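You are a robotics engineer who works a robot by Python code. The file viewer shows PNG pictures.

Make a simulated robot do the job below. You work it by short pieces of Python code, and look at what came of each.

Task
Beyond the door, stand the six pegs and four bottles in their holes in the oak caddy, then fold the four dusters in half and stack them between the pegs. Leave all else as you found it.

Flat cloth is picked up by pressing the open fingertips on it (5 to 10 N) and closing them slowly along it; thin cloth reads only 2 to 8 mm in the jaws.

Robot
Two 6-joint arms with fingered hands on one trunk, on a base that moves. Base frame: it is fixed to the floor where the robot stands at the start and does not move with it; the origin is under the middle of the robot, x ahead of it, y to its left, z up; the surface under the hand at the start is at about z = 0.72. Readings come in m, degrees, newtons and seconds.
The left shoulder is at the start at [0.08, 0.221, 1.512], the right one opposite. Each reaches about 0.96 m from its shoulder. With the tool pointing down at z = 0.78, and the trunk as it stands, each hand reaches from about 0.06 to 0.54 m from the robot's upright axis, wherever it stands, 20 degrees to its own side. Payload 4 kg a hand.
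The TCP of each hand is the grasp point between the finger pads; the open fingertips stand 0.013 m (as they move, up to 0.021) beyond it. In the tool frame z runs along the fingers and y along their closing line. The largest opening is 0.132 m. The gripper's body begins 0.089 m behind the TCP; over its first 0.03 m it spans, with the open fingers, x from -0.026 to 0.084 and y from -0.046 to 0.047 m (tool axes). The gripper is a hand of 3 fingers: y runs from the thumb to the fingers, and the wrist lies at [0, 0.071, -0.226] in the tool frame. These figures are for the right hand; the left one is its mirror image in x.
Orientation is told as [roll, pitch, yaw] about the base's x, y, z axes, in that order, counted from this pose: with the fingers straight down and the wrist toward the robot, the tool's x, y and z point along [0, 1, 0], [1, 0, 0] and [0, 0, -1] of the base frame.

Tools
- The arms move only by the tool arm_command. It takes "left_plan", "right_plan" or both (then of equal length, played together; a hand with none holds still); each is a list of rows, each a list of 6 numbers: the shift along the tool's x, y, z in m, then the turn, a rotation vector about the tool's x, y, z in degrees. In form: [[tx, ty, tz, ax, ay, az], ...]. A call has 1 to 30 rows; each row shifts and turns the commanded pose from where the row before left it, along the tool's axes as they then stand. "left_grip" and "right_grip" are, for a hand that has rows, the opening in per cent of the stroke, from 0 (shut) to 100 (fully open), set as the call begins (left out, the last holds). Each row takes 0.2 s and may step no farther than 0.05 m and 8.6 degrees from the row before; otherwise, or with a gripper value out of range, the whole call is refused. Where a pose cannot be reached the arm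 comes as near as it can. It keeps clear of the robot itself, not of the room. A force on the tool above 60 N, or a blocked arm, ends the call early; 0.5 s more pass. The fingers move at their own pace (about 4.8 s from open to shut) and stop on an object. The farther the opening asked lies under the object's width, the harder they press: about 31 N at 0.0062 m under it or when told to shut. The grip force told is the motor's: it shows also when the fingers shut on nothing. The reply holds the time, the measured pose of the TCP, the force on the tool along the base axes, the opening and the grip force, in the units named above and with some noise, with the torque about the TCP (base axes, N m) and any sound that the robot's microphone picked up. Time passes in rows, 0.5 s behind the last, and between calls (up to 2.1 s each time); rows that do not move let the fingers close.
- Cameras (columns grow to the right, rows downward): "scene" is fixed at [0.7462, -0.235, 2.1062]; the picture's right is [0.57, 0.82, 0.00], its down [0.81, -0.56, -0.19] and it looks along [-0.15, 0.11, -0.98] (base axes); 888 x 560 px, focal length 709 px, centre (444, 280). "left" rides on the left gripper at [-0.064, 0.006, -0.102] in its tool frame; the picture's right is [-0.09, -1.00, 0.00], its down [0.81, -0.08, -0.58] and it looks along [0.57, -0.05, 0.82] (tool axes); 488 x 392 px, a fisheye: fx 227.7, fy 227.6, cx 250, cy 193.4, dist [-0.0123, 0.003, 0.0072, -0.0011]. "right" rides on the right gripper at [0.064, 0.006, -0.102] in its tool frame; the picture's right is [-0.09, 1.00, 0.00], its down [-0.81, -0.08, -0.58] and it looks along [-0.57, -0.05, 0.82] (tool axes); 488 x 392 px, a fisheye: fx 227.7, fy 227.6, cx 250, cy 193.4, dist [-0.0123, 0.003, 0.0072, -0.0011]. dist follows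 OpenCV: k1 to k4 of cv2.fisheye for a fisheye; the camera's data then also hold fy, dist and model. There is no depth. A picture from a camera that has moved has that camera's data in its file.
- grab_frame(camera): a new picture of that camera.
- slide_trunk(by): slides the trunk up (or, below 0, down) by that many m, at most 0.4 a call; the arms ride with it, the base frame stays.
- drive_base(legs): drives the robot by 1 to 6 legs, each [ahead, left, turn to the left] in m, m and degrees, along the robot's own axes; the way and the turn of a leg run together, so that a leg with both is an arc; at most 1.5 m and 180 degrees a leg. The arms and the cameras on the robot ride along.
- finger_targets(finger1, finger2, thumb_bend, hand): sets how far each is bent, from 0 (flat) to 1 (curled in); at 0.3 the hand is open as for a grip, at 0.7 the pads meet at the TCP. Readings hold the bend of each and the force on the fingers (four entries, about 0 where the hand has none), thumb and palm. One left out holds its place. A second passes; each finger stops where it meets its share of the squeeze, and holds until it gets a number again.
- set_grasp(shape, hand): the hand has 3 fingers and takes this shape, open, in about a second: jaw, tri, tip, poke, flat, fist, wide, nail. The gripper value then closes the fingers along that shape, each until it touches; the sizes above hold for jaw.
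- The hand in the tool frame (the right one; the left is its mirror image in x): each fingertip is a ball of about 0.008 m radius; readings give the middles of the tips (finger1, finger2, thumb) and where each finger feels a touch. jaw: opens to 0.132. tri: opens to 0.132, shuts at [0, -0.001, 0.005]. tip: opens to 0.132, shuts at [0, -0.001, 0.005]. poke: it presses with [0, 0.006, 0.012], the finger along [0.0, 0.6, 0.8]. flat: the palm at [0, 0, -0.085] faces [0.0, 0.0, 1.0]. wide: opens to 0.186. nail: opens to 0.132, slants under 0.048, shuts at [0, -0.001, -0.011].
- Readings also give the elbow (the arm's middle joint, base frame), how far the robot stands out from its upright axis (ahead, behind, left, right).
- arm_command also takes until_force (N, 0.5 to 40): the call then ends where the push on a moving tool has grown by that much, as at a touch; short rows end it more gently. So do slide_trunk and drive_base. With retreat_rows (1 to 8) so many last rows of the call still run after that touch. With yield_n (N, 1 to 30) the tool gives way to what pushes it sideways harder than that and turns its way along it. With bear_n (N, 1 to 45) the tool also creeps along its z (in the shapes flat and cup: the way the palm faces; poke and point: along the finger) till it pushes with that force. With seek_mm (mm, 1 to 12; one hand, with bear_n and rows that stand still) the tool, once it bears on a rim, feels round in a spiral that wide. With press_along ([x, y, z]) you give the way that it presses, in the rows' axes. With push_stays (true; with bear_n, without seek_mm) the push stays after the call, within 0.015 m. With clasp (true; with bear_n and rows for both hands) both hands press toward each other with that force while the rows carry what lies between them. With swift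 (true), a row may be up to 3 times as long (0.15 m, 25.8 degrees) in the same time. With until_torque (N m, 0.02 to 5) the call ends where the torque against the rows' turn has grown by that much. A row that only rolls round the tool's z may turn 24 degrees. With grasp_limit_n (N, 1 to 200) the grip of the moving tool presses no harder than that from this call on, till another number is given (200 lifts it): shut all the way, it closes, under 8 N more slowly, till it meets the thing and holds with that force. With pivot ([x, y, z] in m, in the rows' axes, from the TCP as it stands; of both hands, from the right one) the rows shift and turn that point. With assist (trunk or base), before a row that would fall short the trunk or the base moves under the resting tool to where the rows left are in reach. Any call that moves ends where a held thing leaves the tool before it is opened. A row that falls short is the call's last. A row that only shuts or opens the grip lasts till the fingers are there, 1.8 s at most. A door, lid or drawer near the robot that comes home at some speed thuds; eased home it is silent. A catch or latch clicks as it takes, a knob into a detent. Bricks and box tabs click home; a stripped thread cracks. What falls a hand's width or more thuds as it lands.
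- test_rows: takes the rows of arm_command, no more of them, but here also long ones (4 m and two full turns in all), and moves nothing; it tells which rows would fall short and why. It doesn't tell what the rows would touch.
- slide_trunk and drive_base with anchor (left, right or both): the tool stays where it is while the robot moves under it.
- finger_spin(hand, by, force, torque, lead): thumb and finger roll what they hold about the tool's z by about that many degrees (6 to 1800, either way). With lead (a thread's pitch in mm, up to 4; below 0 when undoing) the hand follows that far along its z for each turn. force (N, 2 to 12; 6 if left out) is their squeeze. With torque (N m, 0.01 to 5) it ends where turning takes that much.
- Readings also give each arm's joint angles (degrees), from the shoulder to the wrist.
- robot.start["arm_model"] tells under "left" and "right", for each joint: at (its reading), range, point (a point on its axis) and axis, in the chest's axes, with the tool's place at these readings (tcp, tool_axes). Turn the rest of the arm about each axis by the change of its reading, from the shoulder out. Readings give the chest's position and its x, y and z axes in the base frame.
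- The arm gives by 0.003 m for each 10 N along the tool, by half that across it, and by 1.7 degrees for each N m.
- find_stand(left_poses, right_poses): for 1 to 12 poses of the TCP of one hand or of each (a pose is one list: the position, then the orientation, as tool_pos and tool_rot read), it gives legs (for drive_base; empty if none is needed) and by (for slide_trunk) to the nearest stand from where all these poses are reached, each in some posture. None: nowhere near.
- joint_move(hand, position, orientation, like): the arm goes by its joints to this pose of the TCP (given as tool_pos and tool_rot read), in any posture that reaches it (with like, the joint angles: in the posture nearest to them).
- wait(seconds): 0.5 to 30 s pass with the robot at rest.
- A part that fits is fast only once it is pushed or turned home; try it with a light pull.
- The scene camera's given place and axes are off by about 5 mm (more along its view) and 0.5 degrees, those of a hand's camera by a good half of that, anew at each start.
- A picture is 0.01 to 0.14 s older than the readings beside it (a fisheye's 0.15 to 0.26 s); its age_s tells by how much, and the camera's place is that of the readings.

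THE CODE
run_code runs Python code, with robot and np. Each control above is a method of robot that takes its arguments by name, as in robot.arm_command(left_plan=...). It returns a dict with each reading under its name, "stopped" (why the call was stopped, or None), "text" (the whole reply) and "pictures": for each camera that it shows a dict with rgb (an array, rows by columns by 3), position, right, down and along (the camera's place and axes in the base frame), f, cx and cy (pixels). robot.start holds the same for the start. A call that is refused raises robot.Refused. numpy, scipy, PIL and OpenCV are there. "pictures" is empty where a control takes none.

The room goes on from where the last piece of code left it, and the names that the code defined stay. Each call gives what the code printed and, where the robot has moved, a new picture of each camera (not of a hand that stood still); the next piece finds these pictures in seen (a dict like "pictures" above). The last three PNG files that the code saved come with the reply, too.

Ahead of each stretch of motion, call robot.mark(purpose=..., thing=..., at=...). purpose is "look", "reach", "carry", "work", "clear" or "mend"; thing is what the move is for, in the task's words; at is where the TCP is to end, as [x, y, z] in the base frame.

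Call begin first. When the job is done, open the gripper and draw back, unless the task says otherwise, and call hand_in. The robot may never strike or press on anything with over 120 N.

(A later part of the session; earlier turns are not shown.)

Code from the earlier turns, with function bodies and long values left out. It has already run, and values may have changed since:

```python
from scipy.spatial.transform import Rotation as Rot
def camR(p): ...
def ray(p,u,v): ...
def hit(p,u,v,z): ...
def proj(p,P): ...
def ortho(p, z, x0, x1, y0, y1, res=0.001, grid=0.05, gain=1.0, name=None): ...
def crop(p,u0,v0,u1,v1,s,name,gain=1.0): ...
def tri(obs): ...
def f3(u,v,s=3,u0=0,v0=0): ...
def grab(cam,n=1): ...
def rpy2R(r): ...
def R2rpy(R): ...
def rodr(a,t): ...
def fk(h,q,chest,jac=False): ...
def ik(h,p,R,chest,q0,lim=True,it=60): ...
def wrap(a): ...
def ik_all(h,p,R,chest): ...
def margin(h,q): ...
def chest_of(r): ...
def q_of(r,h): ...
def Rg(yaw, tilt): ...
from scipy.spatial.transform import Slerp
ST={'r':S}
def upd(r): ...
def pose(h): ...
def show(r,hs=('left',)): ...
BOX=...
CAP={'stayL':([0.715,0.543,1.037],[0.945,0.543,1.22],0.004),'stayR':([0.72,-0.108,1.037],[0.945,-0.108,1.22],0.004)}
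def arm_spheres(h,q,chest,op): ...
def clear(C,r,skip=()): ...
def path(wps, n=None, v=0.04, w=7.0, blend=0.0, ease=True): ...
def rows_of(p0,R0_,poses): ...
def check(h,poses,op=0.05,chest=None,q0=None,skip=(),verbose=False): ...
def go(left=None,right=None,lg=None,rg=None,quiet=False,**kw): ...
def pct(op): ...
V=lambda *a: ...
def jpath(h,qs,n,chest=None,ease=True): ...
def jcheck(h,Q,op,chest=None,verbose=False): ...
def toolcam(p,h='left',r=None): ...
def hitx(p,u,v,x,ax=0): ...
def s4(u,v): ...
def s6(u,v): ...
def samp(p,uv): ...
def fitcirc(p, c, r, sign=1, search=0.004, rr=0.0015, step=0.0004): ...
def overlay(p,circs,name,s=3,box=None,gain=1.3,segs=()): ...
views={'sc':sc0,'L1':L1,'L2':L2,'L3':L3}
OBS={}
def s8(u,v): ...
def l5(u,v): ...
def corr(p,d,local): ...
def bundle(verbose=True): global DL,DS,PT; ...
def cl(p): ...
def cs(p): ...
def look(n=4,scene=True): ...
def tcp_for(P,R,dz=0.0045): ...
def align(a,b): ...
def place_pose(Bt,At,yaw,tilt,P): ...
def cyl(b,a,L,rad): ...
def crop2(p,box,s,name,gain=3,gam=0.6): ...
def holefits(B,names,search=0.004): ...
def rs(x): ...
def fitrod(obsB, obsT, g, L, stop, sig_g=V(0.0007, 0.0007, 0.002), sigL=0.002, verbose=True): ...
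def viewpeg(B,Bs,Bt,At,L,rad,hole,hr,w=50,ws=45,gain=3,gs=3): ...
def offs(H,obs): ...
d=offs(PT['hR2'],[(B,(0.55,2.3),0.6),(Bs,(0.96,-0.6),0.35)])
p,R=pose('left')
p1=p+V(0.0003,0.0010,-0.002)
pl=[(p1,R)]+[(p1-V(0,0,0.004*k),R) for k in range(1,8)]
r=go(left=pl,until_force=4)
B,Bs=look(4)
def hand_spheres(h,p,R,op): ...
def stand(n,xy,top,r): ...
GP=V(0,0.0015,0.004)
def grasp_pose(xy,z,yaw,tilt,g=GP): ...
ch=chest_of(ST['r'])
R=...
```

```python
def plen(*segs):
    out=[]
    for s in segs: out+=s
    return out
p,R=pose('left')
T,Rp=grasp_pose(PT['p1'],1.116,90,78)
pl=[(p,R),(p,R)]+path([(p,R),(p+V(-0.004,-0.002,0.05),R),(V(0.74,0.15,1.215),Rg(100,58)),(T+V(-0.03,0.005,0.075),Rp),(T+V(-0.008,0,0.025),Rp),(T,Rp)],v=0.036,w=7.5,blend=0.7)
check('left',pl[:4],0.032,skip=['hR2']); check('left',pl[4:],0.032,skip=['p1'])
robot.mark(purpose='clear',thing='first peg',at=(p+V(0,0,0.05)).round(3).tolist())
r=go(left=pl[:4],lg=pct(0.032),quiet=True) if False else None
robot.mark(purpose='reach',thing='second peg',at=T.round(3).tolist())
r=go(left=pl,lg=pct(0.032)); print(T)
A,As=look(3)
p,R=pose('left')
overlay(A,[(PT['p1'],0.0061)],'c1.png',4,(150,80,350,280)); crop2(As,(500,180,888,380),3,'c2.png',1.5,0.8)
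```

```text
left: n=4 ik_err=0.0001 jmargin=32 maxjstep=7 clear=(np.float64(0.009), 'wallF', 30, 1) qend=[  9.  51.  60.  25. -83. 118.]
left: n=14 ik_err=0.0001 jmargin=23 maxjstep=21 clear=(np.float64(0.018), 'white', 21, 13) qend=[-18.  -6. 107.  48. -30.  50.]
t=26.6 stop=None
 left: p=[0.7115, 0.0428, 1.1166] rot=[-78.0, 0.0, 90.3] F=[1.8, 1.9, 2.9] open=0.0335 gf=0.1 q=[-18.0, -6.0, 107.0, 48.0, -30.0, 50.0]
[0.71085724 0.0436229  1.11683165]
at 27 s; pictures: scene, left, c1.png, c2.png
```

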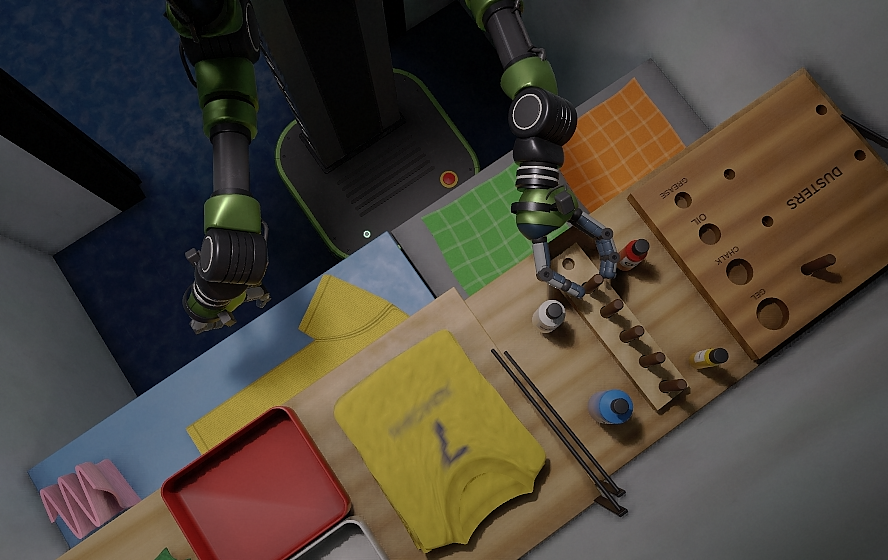

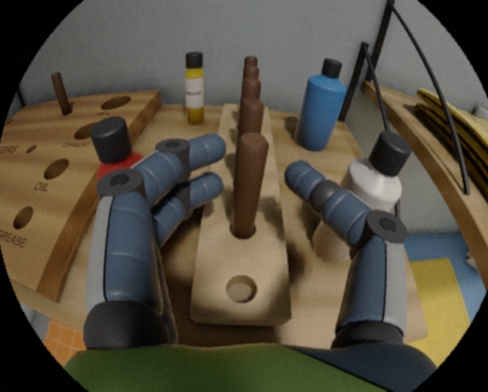

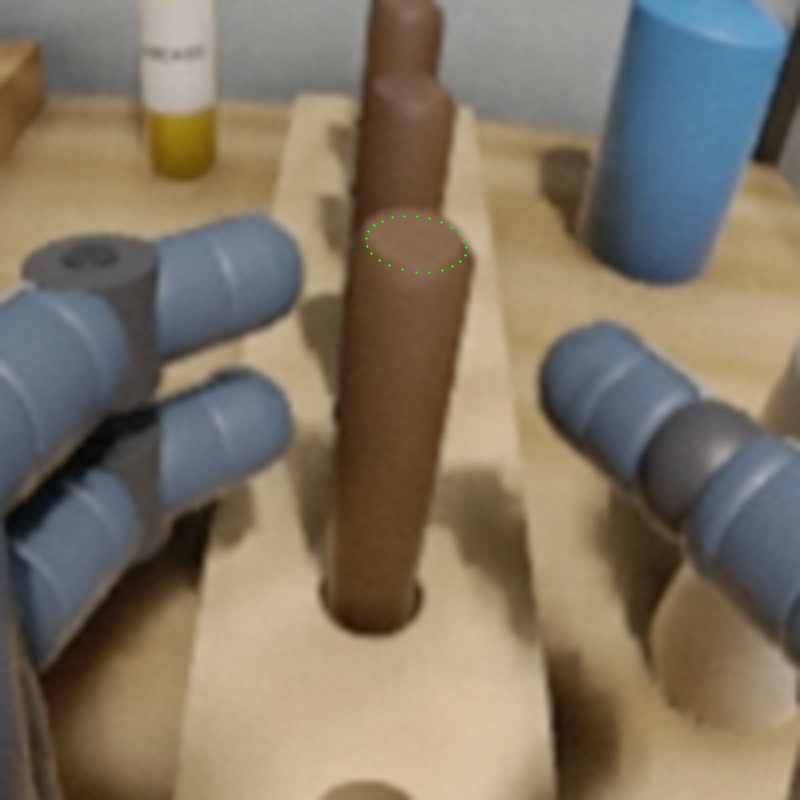

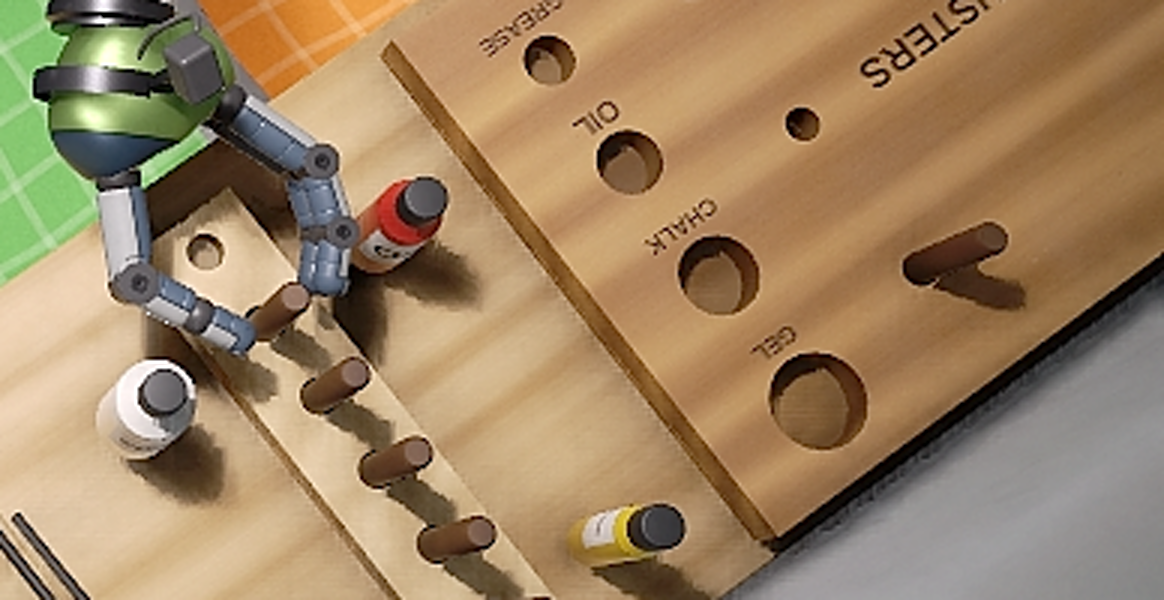

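```python
r=upd(robot.arm_command(left_plan=[[0]*6],left_grip=0,grasp_limit_n=12)); show(r); print(r['left_touch'],r['left_fingertips'],r['left_finger forces'])
B,Bs=look(4)
p,R=pose('left'); PL=0.089
Bt=R.T@(V(*PT['p1'][:2],1.137-PL)-p); At=R.T@V(0,0,1)
viewpeg(B,Bs,Bt,At,PL,0.007,V(*PT['p1'][:2],1.064),0.0082,w=60,gain=1.3,gs=1.6)
```

```text
t=28.4 stop=None
 left: p=[0.7114, 0.0429, 1.1159] rot=[-77.9, 0.0, 90.3] F=[1.9, 1.5, 2.3] open=0.0144 gf=12.4 q=[-18.0, -6.0, 107.0, 48.0, -30.0, 50.0]
[[-0.0113, 0.0067, 0.0045], [0.0128, 0.0063, 0.0051], [-0.0007, -0.0082, 0.0043]] [[-0.0116, 0.0123, 0.0059], [0.0114, 0.0131, 0.0035], [0.0002, -0.0153, 0.0029]] [5.9, 4.5, 0.0, 0.0, 10.6, 0.0]
boxes (185, 149) (543, 240)
at 28 s; pictures: scene, left, c1.png, c2.png
```

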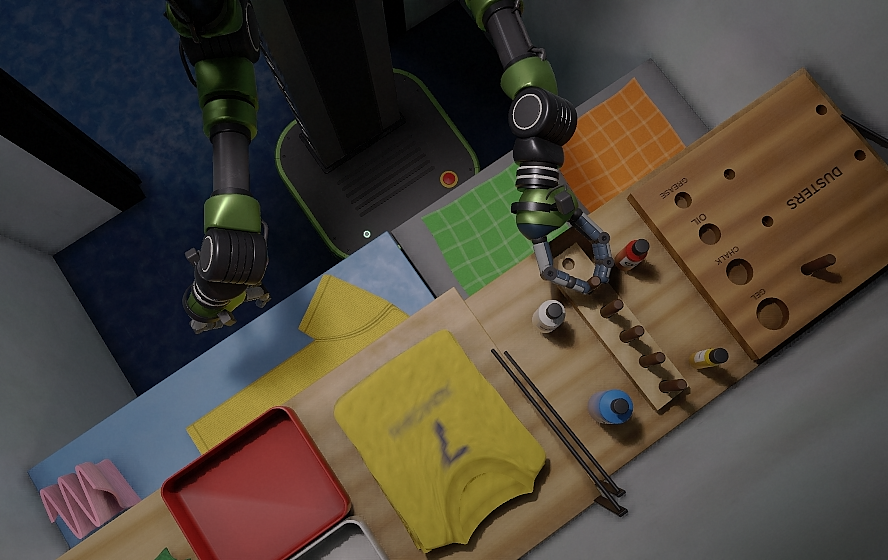

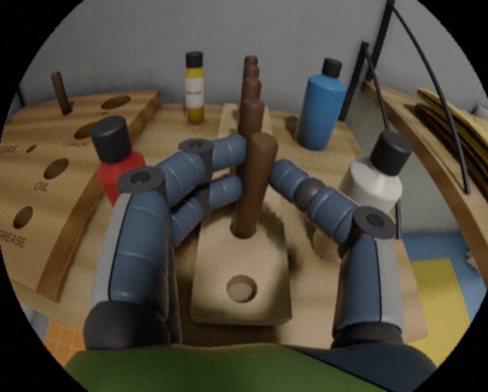

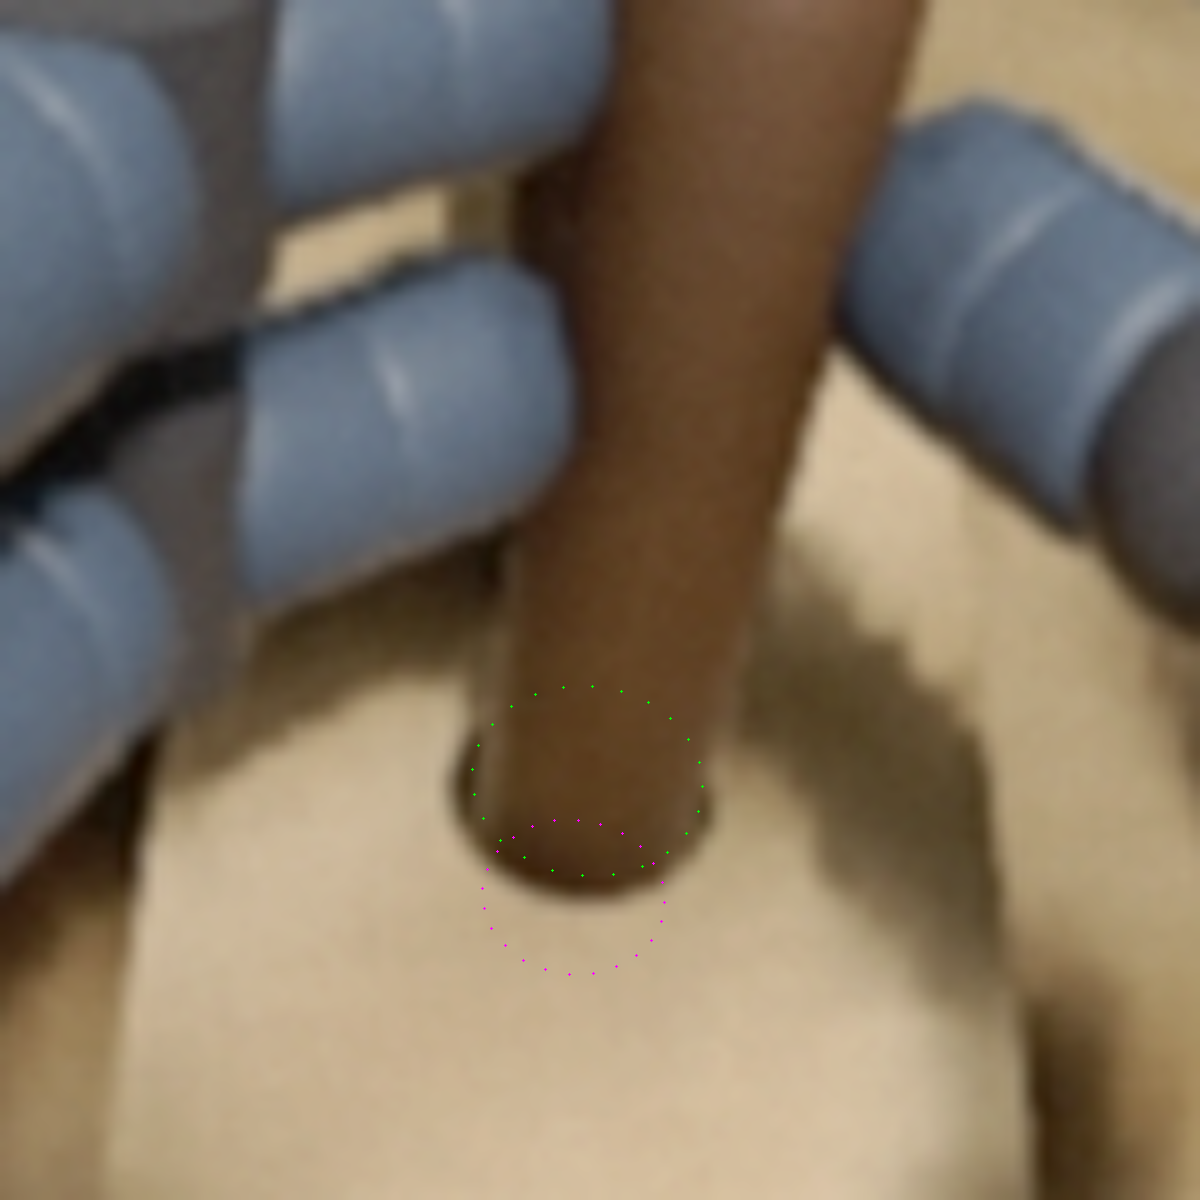

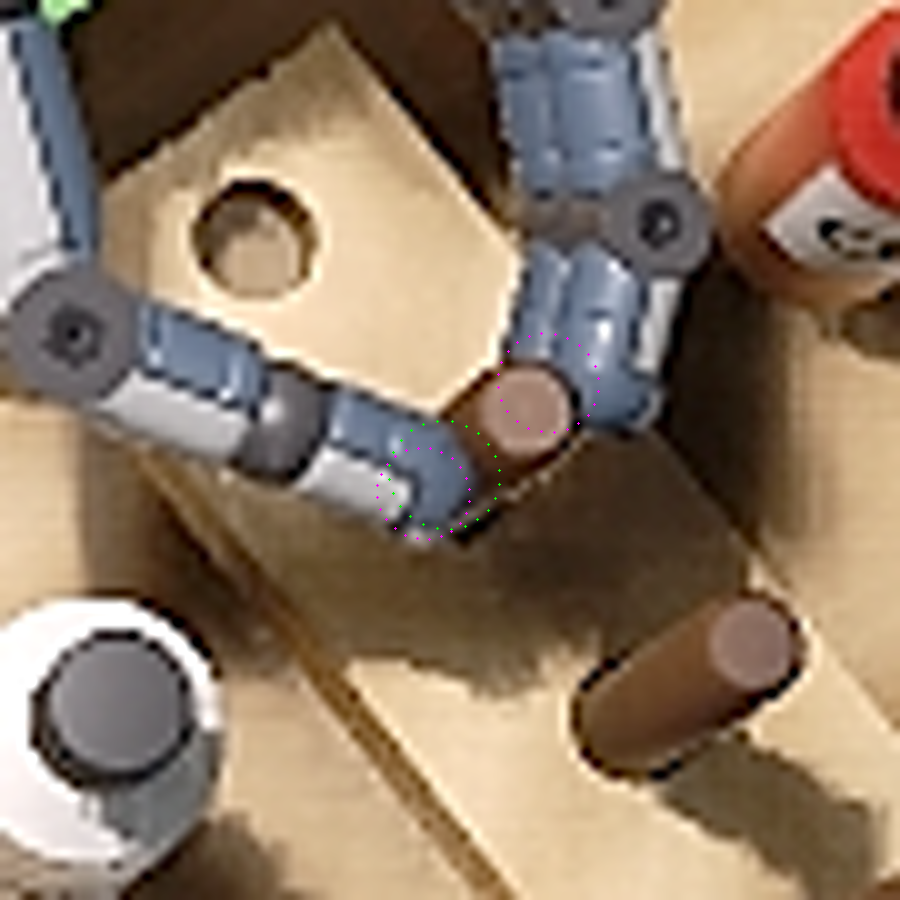

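```python
p,R=pose('left')
top=hit(Bs,*f3(527,411,10,543,240),1.137); print(top-PT['p1'])
bot=V(*PT['p1'][:2],1.048); ax=(top-bot)/np.linalg.norm(top-bot)
Bt=R.T@(bot-p); At=R.T@ax
del CAP['p1']
Tp,Rq=place_pose(Bt,At,125,78,PT['hL2']+V(0,0,0.012))
Rm=Slerp([0,1],Rot.from_matrix([R,Rq]))
pl=path([(p,R),(p+ax*0.035,R),(p+V(0.005,0.01,0.108),R),(V(0.755,0.17,1.228),Rm(0.3).as_matrix()),(Tp+V(-0.025,-0.05,0.035),Rq),(Tp,Rq)],v=0.04,blend=0.6)
check('left',pl,0.015)
print([ (pp+RR@Bt).round(3).tolist() for pp,RR in pl])
robot.mark(purpose='carry',thing='second peg',at=Tp.round(3).tolist())
r=go(left=pl); print(Tp,R2rpy(Rq),r['left_touch'])
B,Bs=look(6)
def viewhand(B,Bt,At,L,rad,hole,hr,w=75,gain=2,s=7):
    p,R=pose('left'); b=p+R@Bt; a=R@At
    u,v=proj(B,b+a*L*0.45).astype(int); overlay(B,[(hole,hr)],'c1.png',s,(u-w,v-w,u+w,v+w),segs=cyl(b,a,L,rad),gain=gain)
    print('box',(int(u-w),int(v-w)),s)
viewhand(B,Bt,At,PL,0.007,PT['hL2'],0.0082)
```

```text
[ 1.55358552e-03 -4.77393502e-03 -4.99570916e-05]
left: n=17 ik_err=0.0000 jmargin=26 maxjstep=10 clear=(np.float64(0.021), 'stayL', 7, 16) qend=[ 24.  25.  72.  66. -33.  33.]
[[0.715, 0.044, 1.067], [0.717, 0.047, 1.104], [0.719, 0.054, 1.14], [0.727, 0.077, 1.157], [0.739, 0.113, 1.158], [0.751, 0.148, 1.159], [0.763, 0.184, 1.158], [0.775, 0.219, 1.153], [0.786, 0.255, 1.148], [0.798, 0.29, 1.143], [0.81, 0.325, 1.137], [0.822, 0.361, 1.132], [0.834, 0.396, 1.127], [0.846, 0.432, 1.122], [0.859, 0.465, 1.112], [0.873, 0.494, 1.093], [0.88, 0.508, 1.083]]
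t=32.9 stop=None
 left: p=[0.8756, 0.5083, 1.152] rot=[-79.3, 3.2, 125.2] F=[2.6, 2.6, 0.3] open=0.014 gf=12.0 q=[24.0, 24.0, 73.0, 67.0, -33.0, 33.0]
[0.87545719 0.50692832 1.1507754 ] [-78.88395381   3.07511414 124.97627255] [[-0.011, 0.006, 0.0035], [0.0105, 0.0072, 0.0048], [-0.0009, -0.0094, 0.0037]]
box (175, 129) 7
at 33 s; pictures: scene, left, c1.png
```

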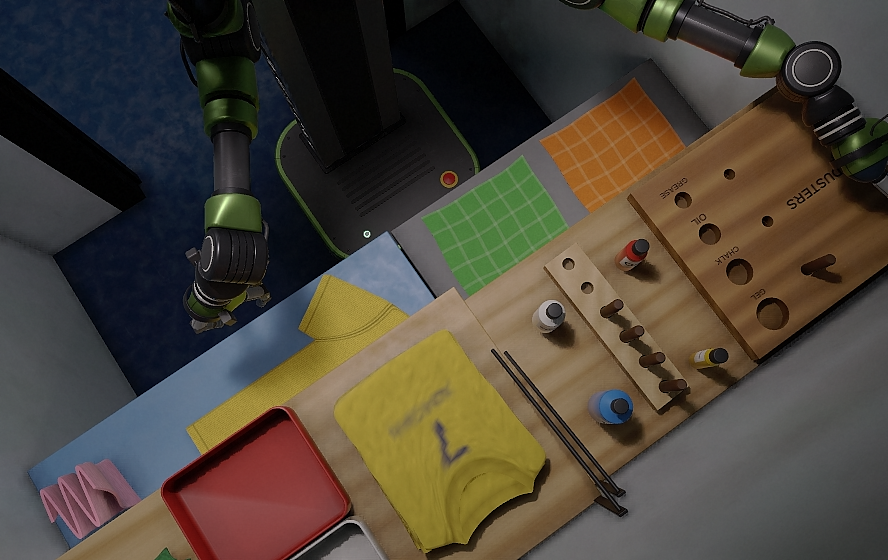

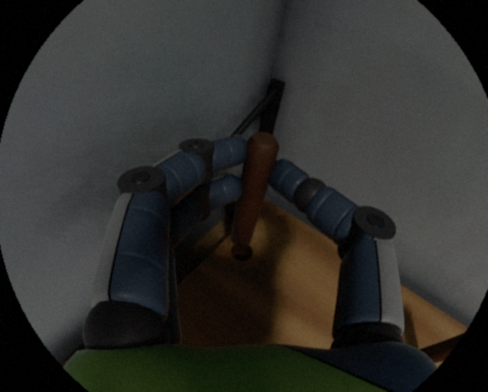

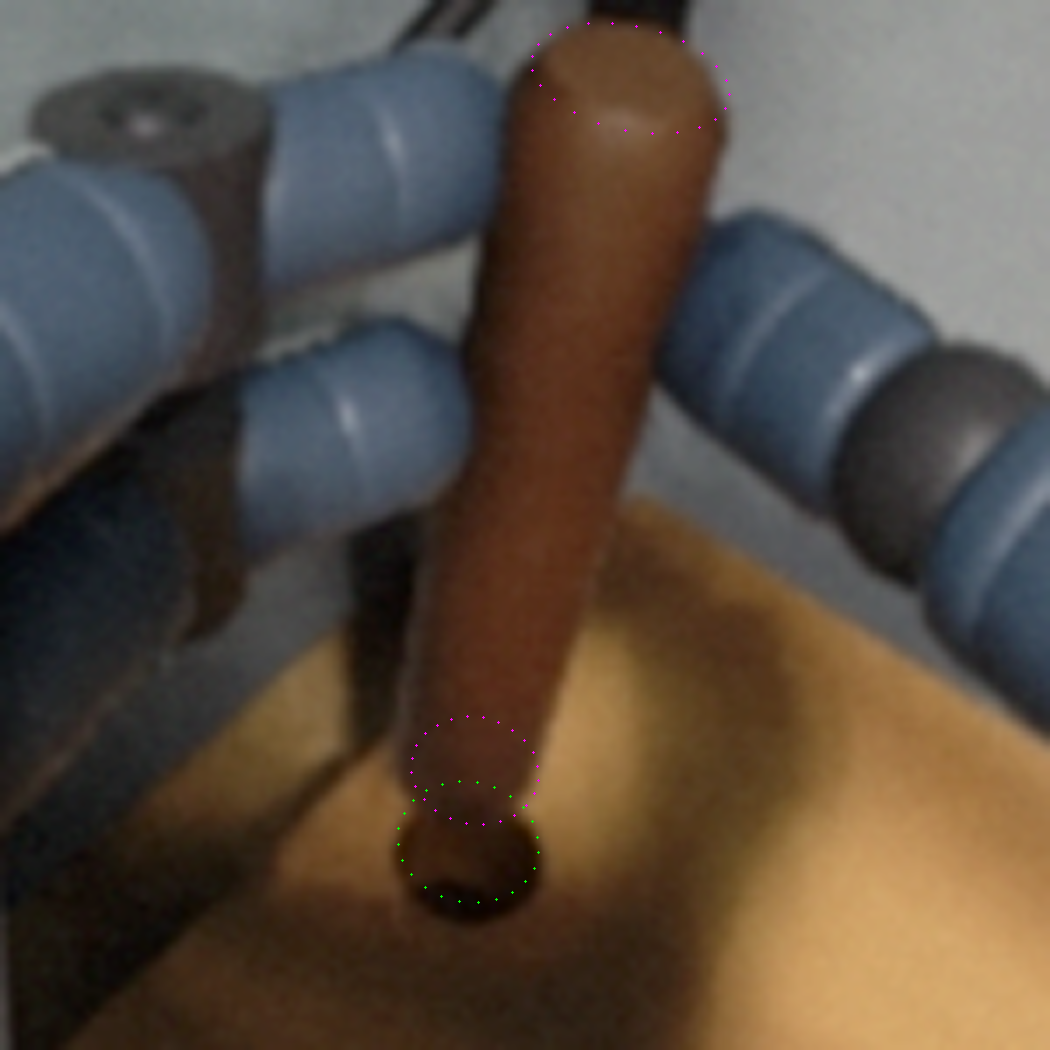

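```python
raw=grab('left',12); B=cl(raw)
crop2(B,(218,220,268,270),20,'c1.png',4,0.7)
hf=holefits(B,['hL2'])
print(proj(B,PT['hL2']),proj(B,hf['hL2'][0]))
p,R=pose('left'); print(proj(B,p+R@Bt),p+R@Bt)
print('corner',hit(B,*f3(640,494,7,175,129),1.0709))
for n in('L2','L4'):
    print(n,hit(cl(views[n]),*OBS[('hL2',n)],1.0709))
print(tri([(cl(views['L4']),*OBS[('hL2','L4')]),(cl(views['L2']),*OBS[('hL2','L2')]),(B,*proj(B,hf['hL2'][0]))]))
```

```text
hL2 d [-2.  -1.4  0. ] r 8.5 q 0.54
[241.45912361 248.64570781] [241.33124741 251.22897735]
[242.39222125 238.42523622] [0.88063024 0.50991152 1.0841855 ]
corner [0.94023623 0.52406897 1.0709    ]
L2 [0.87865156 0.50896847 1.0709    ]
L4 [0.8795171  0.50779305 1.0709    ]
(array([0.87877612, 0.5079556 , 1.07069773]), [array([-0.1,  0.7]), array([0.5, 0. ]), array([-0.4, -1.2])])
at 33 s; pictures: c1.png
```

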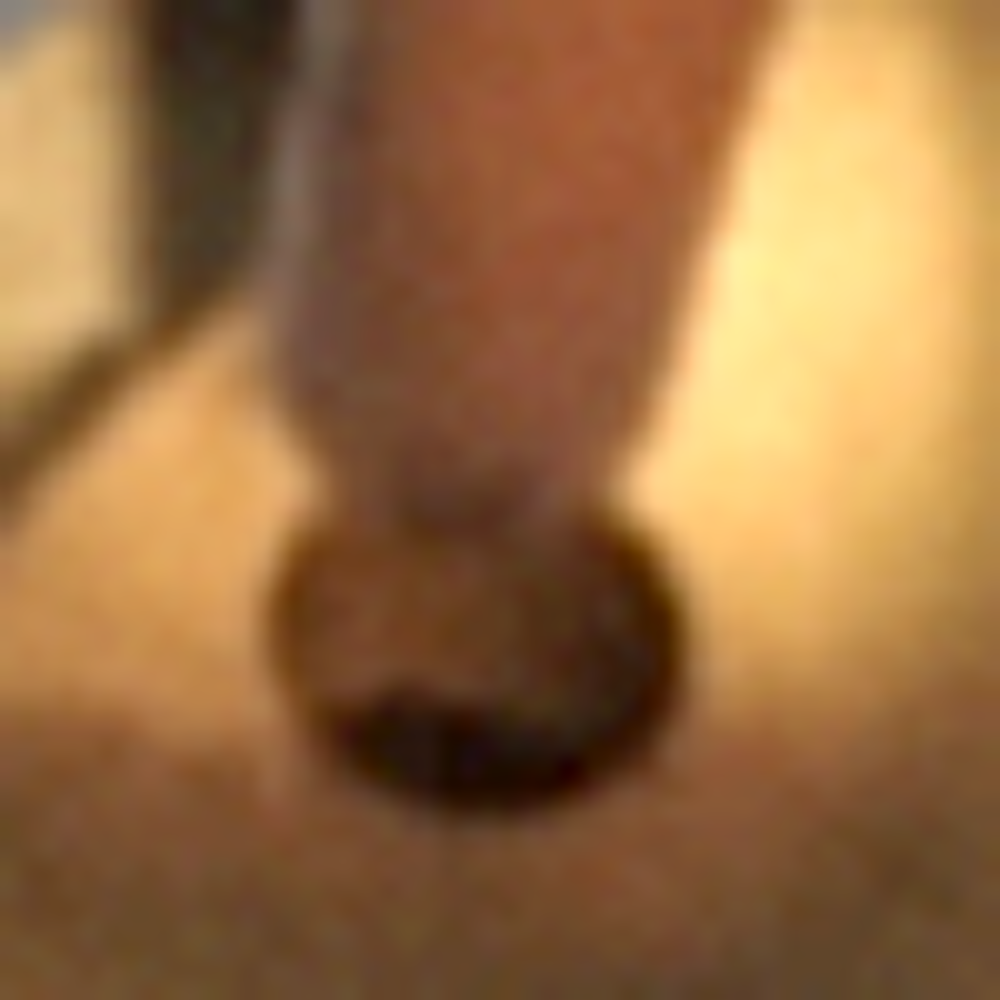

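```python
def insert(dxy,h,thing,depth=0.023,F=4):
    p,R=pose('left'); p1=p+V(dxy[0],dxy[1],-max(h-0.005,0.001)*0.7); p2=p+V(dxy[0],dxy[1],-max(h-0.003,0.002))
    zend=p[2]-h-depth-0.004; n=int(np.ceil((p2[2]-zend)/0.005))
    pl=[(p1,R),(p2,R)]+[(V(p2[0],p2[1],z),R) for z in np.linspace(p2[2],zend,n+1)[1:]]
    robot.mark(purpose='carry',thing=thing,at=[round(p2[0],3),round(p2[1],3),round(p[2]-h-depth,3)])
    r=go(left=pl,until_force=F); print('depth in hole',round(p[2]-r['left_tool_pos'][2]-h,4),r['left_touch'] if 'left_touch' in r else None); return r
r=insert((-0.0015,-0.0037),0.0133,'second peg')
B=look(4,False); crop2(B,(175,120,325,270),6,'c1.png',3,0.7)
```

```text
t=35.6 stop=stopped in row 9 (left hand): the force on the tool changed by as much as was asked; the commanded pose now lies on the row's line, as far along as the tool got
 left: p=[0.875, 0.5039, 1.1173] rot=[-79.3, 3.2, 125.1] F=[1.5, 2.7, 2.7] open=0.0129 gf=12.1 q=[24.0, 24.0, 68.0, 75.0, -30.0, 23.0]
depth in hole 0.0214 [[-0.0109, 0.0051, 0.0041], [0.0113, 0.0079, 0.0062], [-0.001, -0.0101, 0.0047]]
at 36 s; pictures: scene, left, c1.png
```

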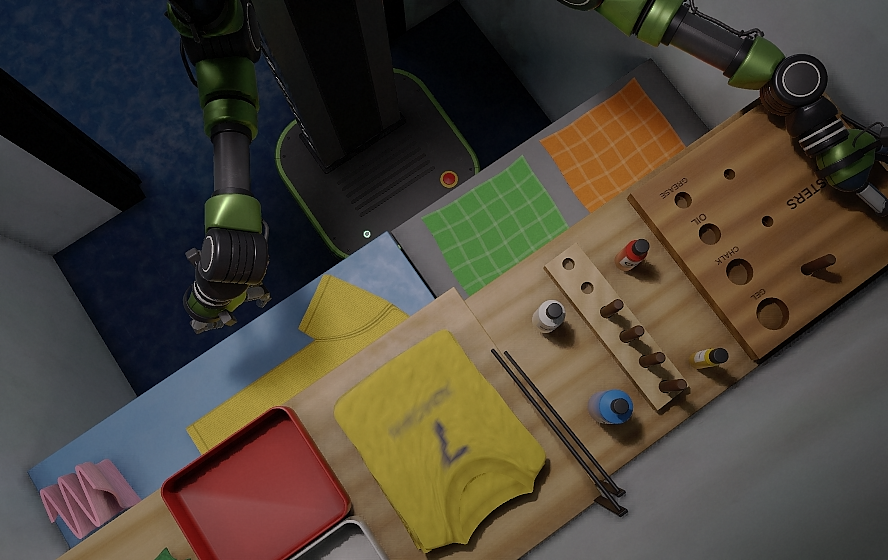

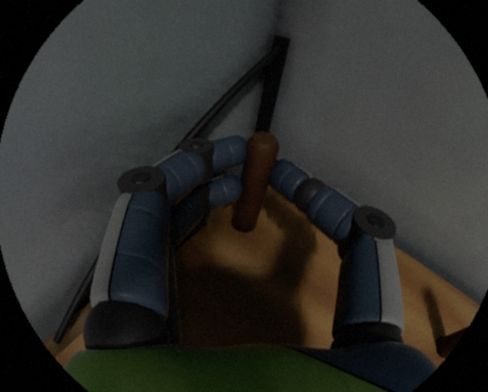

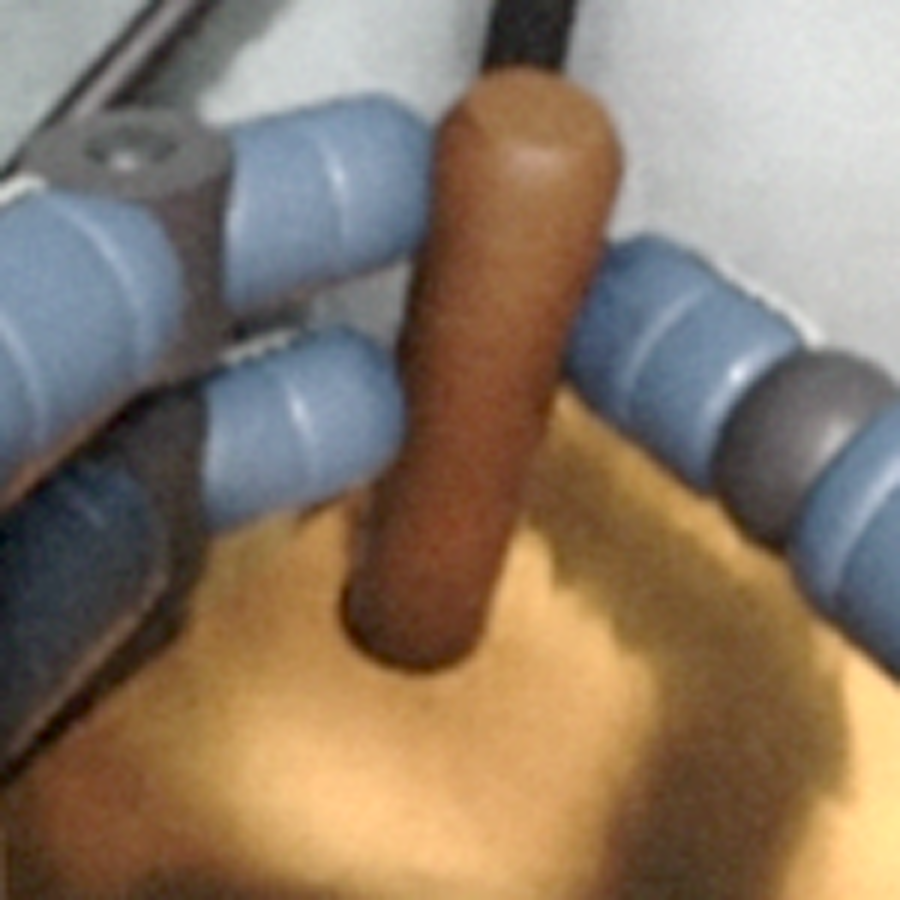

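```python
PT['hL2']=V(0.8785,0.5073,1.0709)
stand('hL2',PT['hL2'],1.138,0.007)
p,R=pose('left')
GV=V(0,0.0038,0.004)
T,Rp=grasp_pose(PT['p2'],1.119,105,12,GV)
back=-V(R[0,2],R[1,2],0)
pl=[(p,R),(p,R)]+path([(p,R),(p+back*0.035+V(0,0,0.025),R),(V(0.79,0.33,1.20),Rg(116,55)),(T+V(-0.005,0.035,0.075),Rg(106,16)),(T+V(0,0,0.035),Rp),(T,Rp)],v=0.04,w=7.5,blend=0.6)
check('left',pl[:4],0.032,skip=['hL2']); check('left',pl[4:],0.032,skip=['p2'])
robot.mark(purpose='reach',thing='third peg',at=T.round(3).tolist())
r=go(left=pl,lg=pct(0.032)); print(T)
A,As=look(3)
p,R=pose('left'); print('peg in tool',R.T@(V(*PT['p2'][:2],1.119)-p))
overlay(A,[(PT['p2'],0.0061)],'c1.png',5,(170,100,330,260))
```

```text
left: n=4 ik_err=0.0000 jmargin=63 maxjstep=14 clear=(np.float64(0.013), 'stayL', 15, 0) qend=[ 22.  17.  84.  58. -34.  43.]
left: n=14 ik_err=0.0001 jmargin=19 maxjstep=35 clear=(np.float64(0.027), 'redcap', 4, 13) qend=[-13.  31.  87.  29. -89. 121.]
t=41.4 stop=None
 left: p=[0.7577, 0.0423, 1.1239] rot=[-11.9, 0.0, 104.8] F=[1.0, 0.8, 1.2] open=0.0328 gf=0.2 q=[-13.0, 31.0, 89.0, 30.0, -89.0, 121.0]
[0.75998868 0.04219241 1.12291259]
peg in tool [-0.00192869  0.00311423  0.00541406]
at 41 s; pictures: scene, left, c1.png
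```

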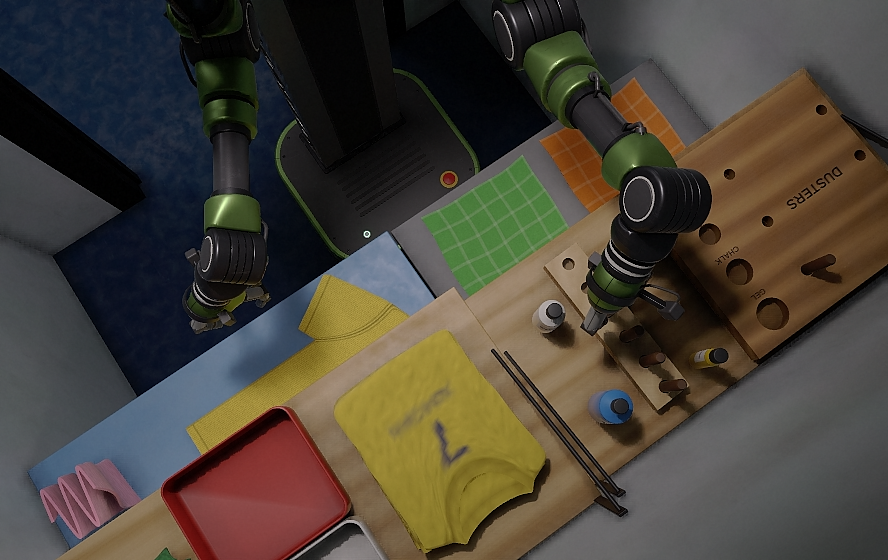

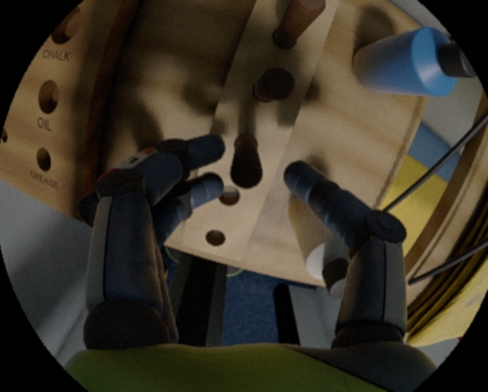

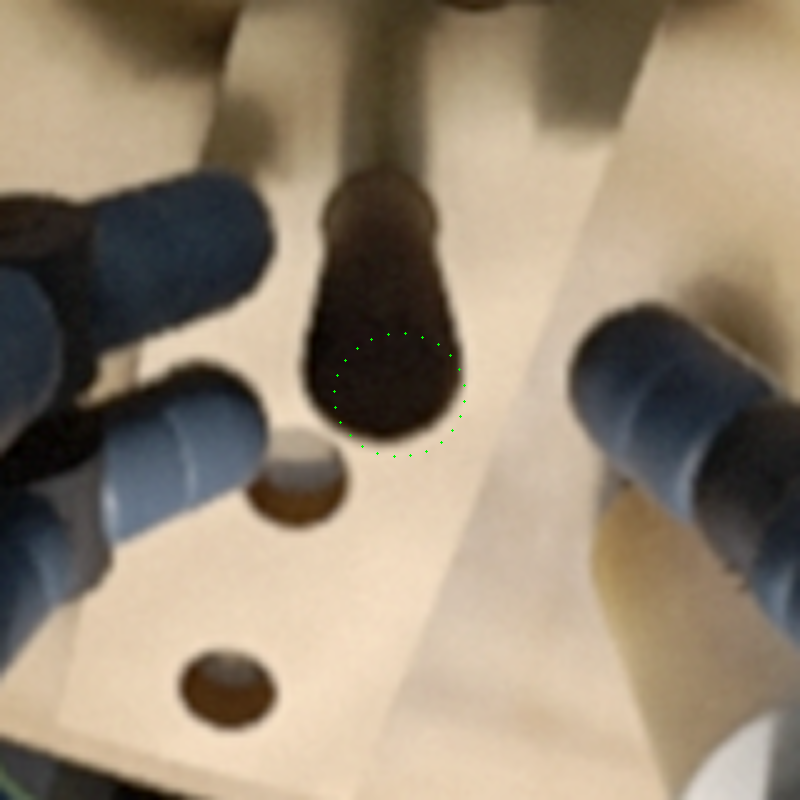

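```python
r=upd(robot.arm_command(left_plan=[[-0.0036,0.0006,0.001,0,0,0],[0]*6,[0]*6,[0]*6,[0]*6],left_grip=0,grasp_limit_n=12)); show(r); print(r.get('left_touch'),r['left_fingertips'],r['left_finger forces'])
B,Bs=look(4)
p,R=pose('left')
Bt=R.T@(V(*PT['p2'][:2],1.137-PL)-p); At=R.T@V(0,0,1)
viewhand(B,Bt,At,PL,0.007,V(*PT['p2'][:2],1.062),0.009,w=50,gain=2.5,s=9)
```

```text
t=43.0 stop=None
 left: p=[0.7614, 0.0437, 1.1241] rot=[-11.9, 0.0, 104.8] F=[0.2, 0.7, 1.0] open=0.0078 gf=9.0 q=[-13.0, 31.0, 88.0, 30.0, -89.0, 121.0]
[[-0.0066, 0.0056, 0.0034], [0.0066, 0.009, 0.0059], [0.0013, -0.0049, 0.003]] [[-0.0124, 0.0063, 0.0051], [0.012, 0.0127, 0.0052], [0.0004, -0.0121, 0.003]] [2.5, 4.7, 0.0, 0.0, 5.5, 0.0]
box (197, 109) 9
at 43 s; pictures: scene, left, c1.png
```

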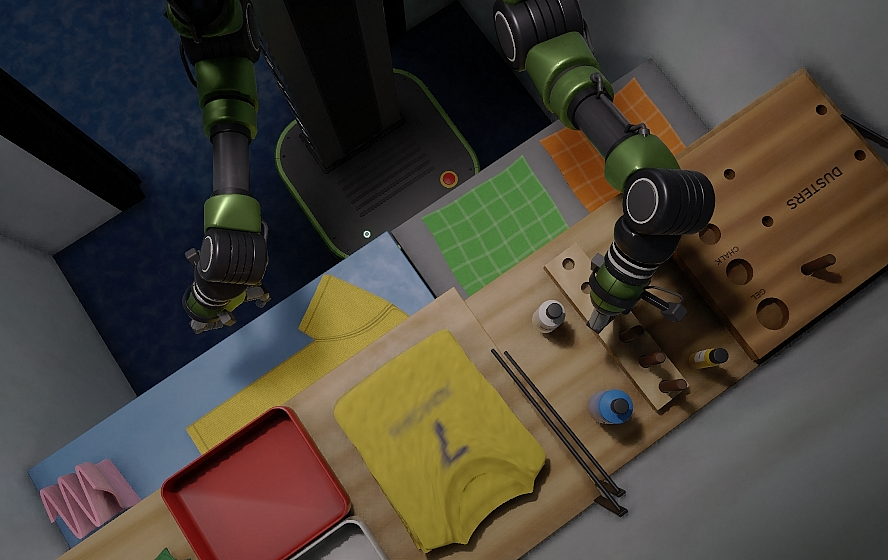

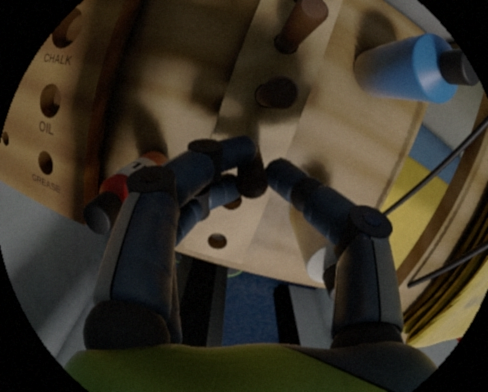

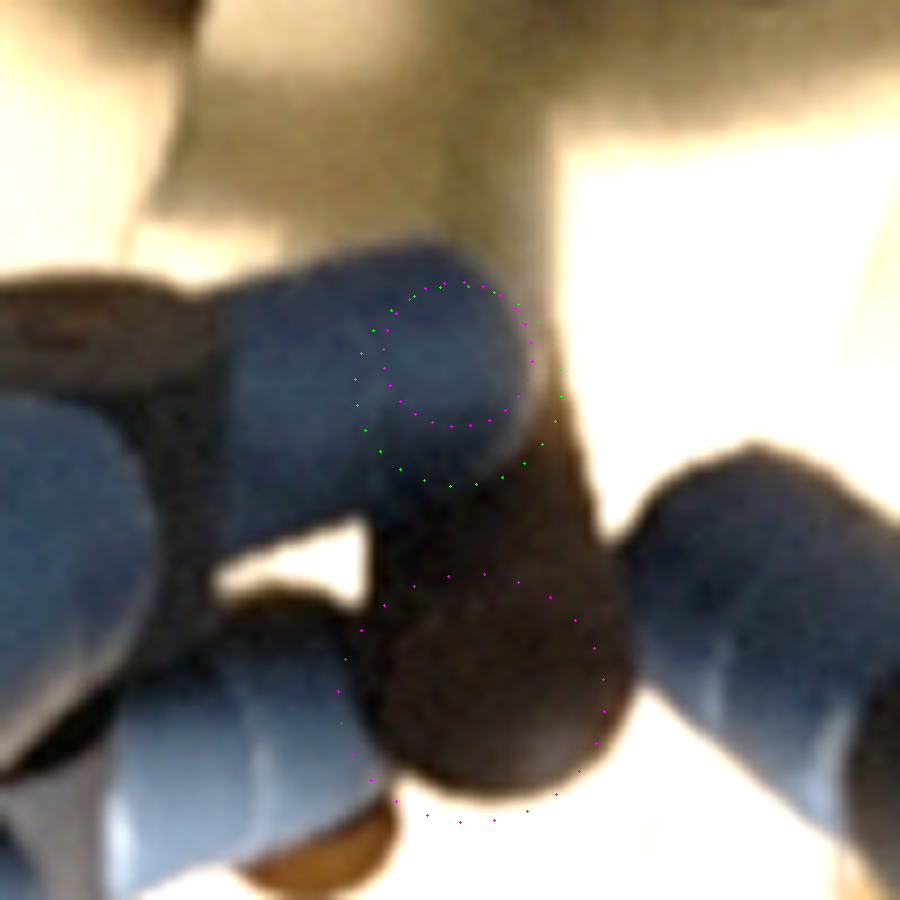

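```python
del CAP['p2']
p,R=pose('left')
Bt=R.T@(V(*PT['p2'][:2],1.137-PL)-p); At=R.T@V(0,0,1)
Bt=Bt+V(-0.003,-0.001,0)
Tp,Rq=place_pose(Bt,At,128,12,PT['hR1']+V(0,0,0.011))
Rm=Slerp([0,1],Rot.from_matrix([R,Rq]))
pl=path([(p,R),(p+V(0,0,0.035),R),(p+V(0.002,0.008,0.10),R),(V(0.772,0.15,1.226),Rm(0.4).as_matrix()),(Tp+V(-0.003,-0.03,0.03),Rq),(Tp,Rq)],v=0.038,blend=0.6)
check('left',pl,0.015)
print([ (pp+RR@Bt).round(3).tolist() for pp,RR in pl])
robot.mark(purpose='carry',thing='third peg',at=Tp.round(3).tolist())
r=go(left=pl); print(Tp,R2rpy(Rq),r.get('left_touch'),r['left_fingertips'])
B,Bs=look(8)
viewpeg(B,Bs,Bt,At,PL,0.007,PT['hR1'],0.0082,gain=2.2,gs=2)
```

```text
left: n=12 ik_err=0.0000 jmargin=14 maxjstep=4 clear=(np.float64(0.024), 'p3', 15, 0) qend=[ 13.  36.  87.  31. -93. 120.]
[[0.763, 0.046, 1.066], [0.763, 0.048, 1.102], [0.765, 0.054, 1.135], [0.767, 0.078, 1.149], [0.77, 0.113, 1.15], [0.773, 0.148, 1.149], [0.776, 0.183, 1.142], [0.779, 0.217, 1.133], [0.782, 0.251, 1.124], [0.785, 0.285, 1.114], [0.788, 0.313, 1.095], [0.789, 0.326, 1.082]]
t=46.9 stop=None
 left: p=[0.7884, 0.3227, 1.1572] rot=[-11.6, -0.1, 127.9] F=[1.6, 0.6, 0.6] open=0.0074 gf=12.2 q=[14.0, 35.0, 87.0, 32.0, -94.0, 120.0]
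[0.78878586 0.32312327 1.15746109] [-1.19000000e+01  1.27222187e-14  1.28000000e+02] [[-0.006, 0.0047, 0.0029], [0.0087, 0.0099, 0.005], [0.0005, -0.0039, 0.0033]] [[-0.0118, 0.0048, 0.0041], [0.012, 0.0127, 0.0052], [0.0006, -0.0102, 0.0037]]
boxes (200, 104) (733, 168)
at 47 s; pictures: scene, left, c1.png, c2.png
```

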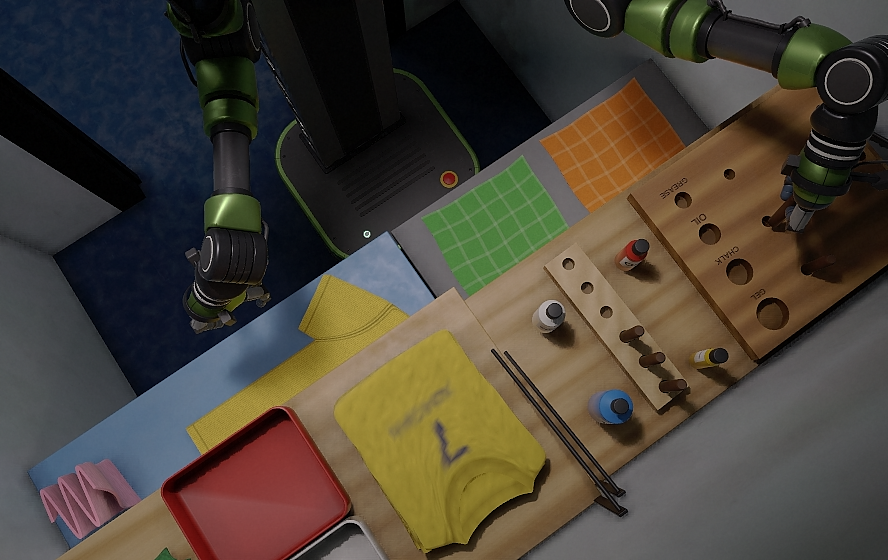

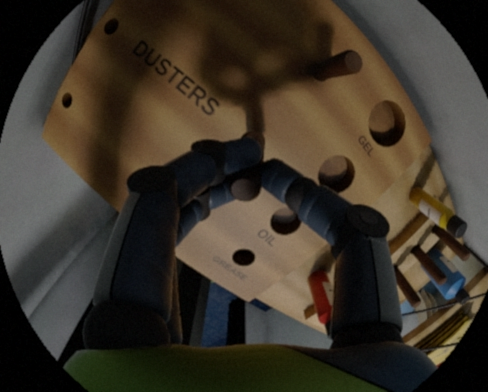

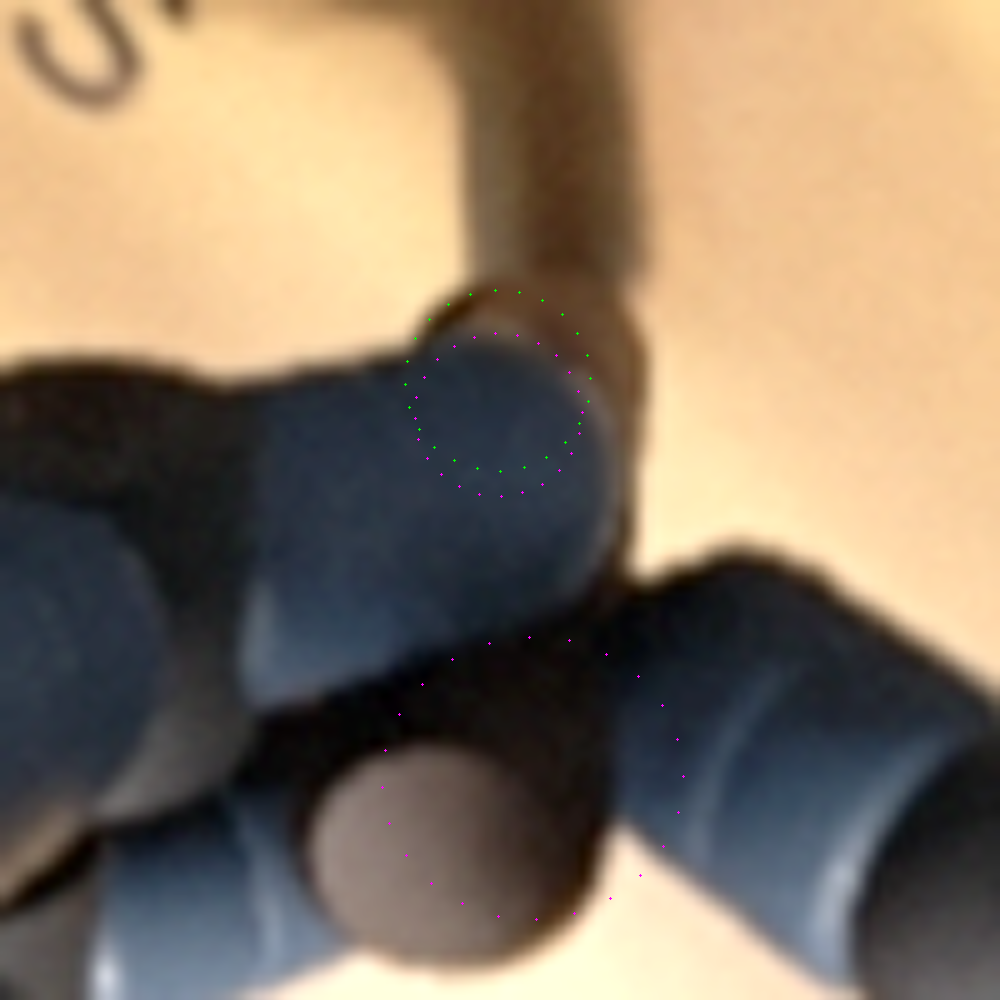

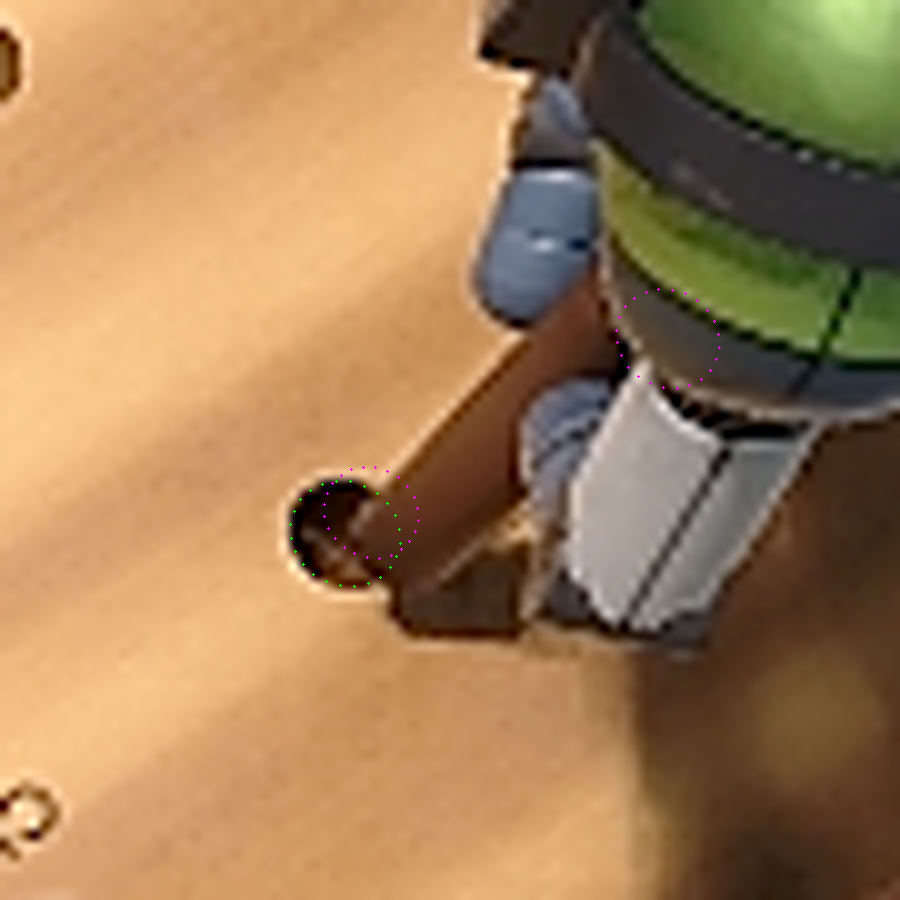

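```python
Bt,At=fitrod([(B,f3(566,354,10,200,104),0.6),(Bs,f3(398,540,10,733,168),0.6)],[(B,f3(445,855,10,200,104),0.5)],V(0.0005,0.003,0.004),0.089,0.018,V(.0015,.0015,.002),0.001)
p,R=pose('left'); print('foot',p+R@Bt-PT['hR1'],'axis',R@At)
d=offs(PT['hR1'],[(B,((566-502)/10,(354-378)/10),0.6),(Bs,((398-346)/10,(540-533)/10),0.4)])
viewpeg(B,Bs,Bt,At,PL,0.007,PT['hR1'],0.0082,gain=2.2,gs=2)
```

```text
B [ 0.008  -0.003   0.0744] T [-0.0009  0.0054 -0.0138] L 0.0891 tilt xy [ 5.8 -5.5] res [-0.8  0.7  0.9  1.7  0.1 -0.   0.3  0.5  0.   0.1]
foot [ 0.00645271 -0.00090858  0.01167867] axis [-0.13683717  0.011464    0.99052722]
offset mm [ 5.94 -0.87 11.41] res [-1.4  1.   0.7  1.8] sd [0.4  0.45 1.18]
boxes (202, 102) (734, 170)
at 47 s; pictures: c1.png, c2.png
```

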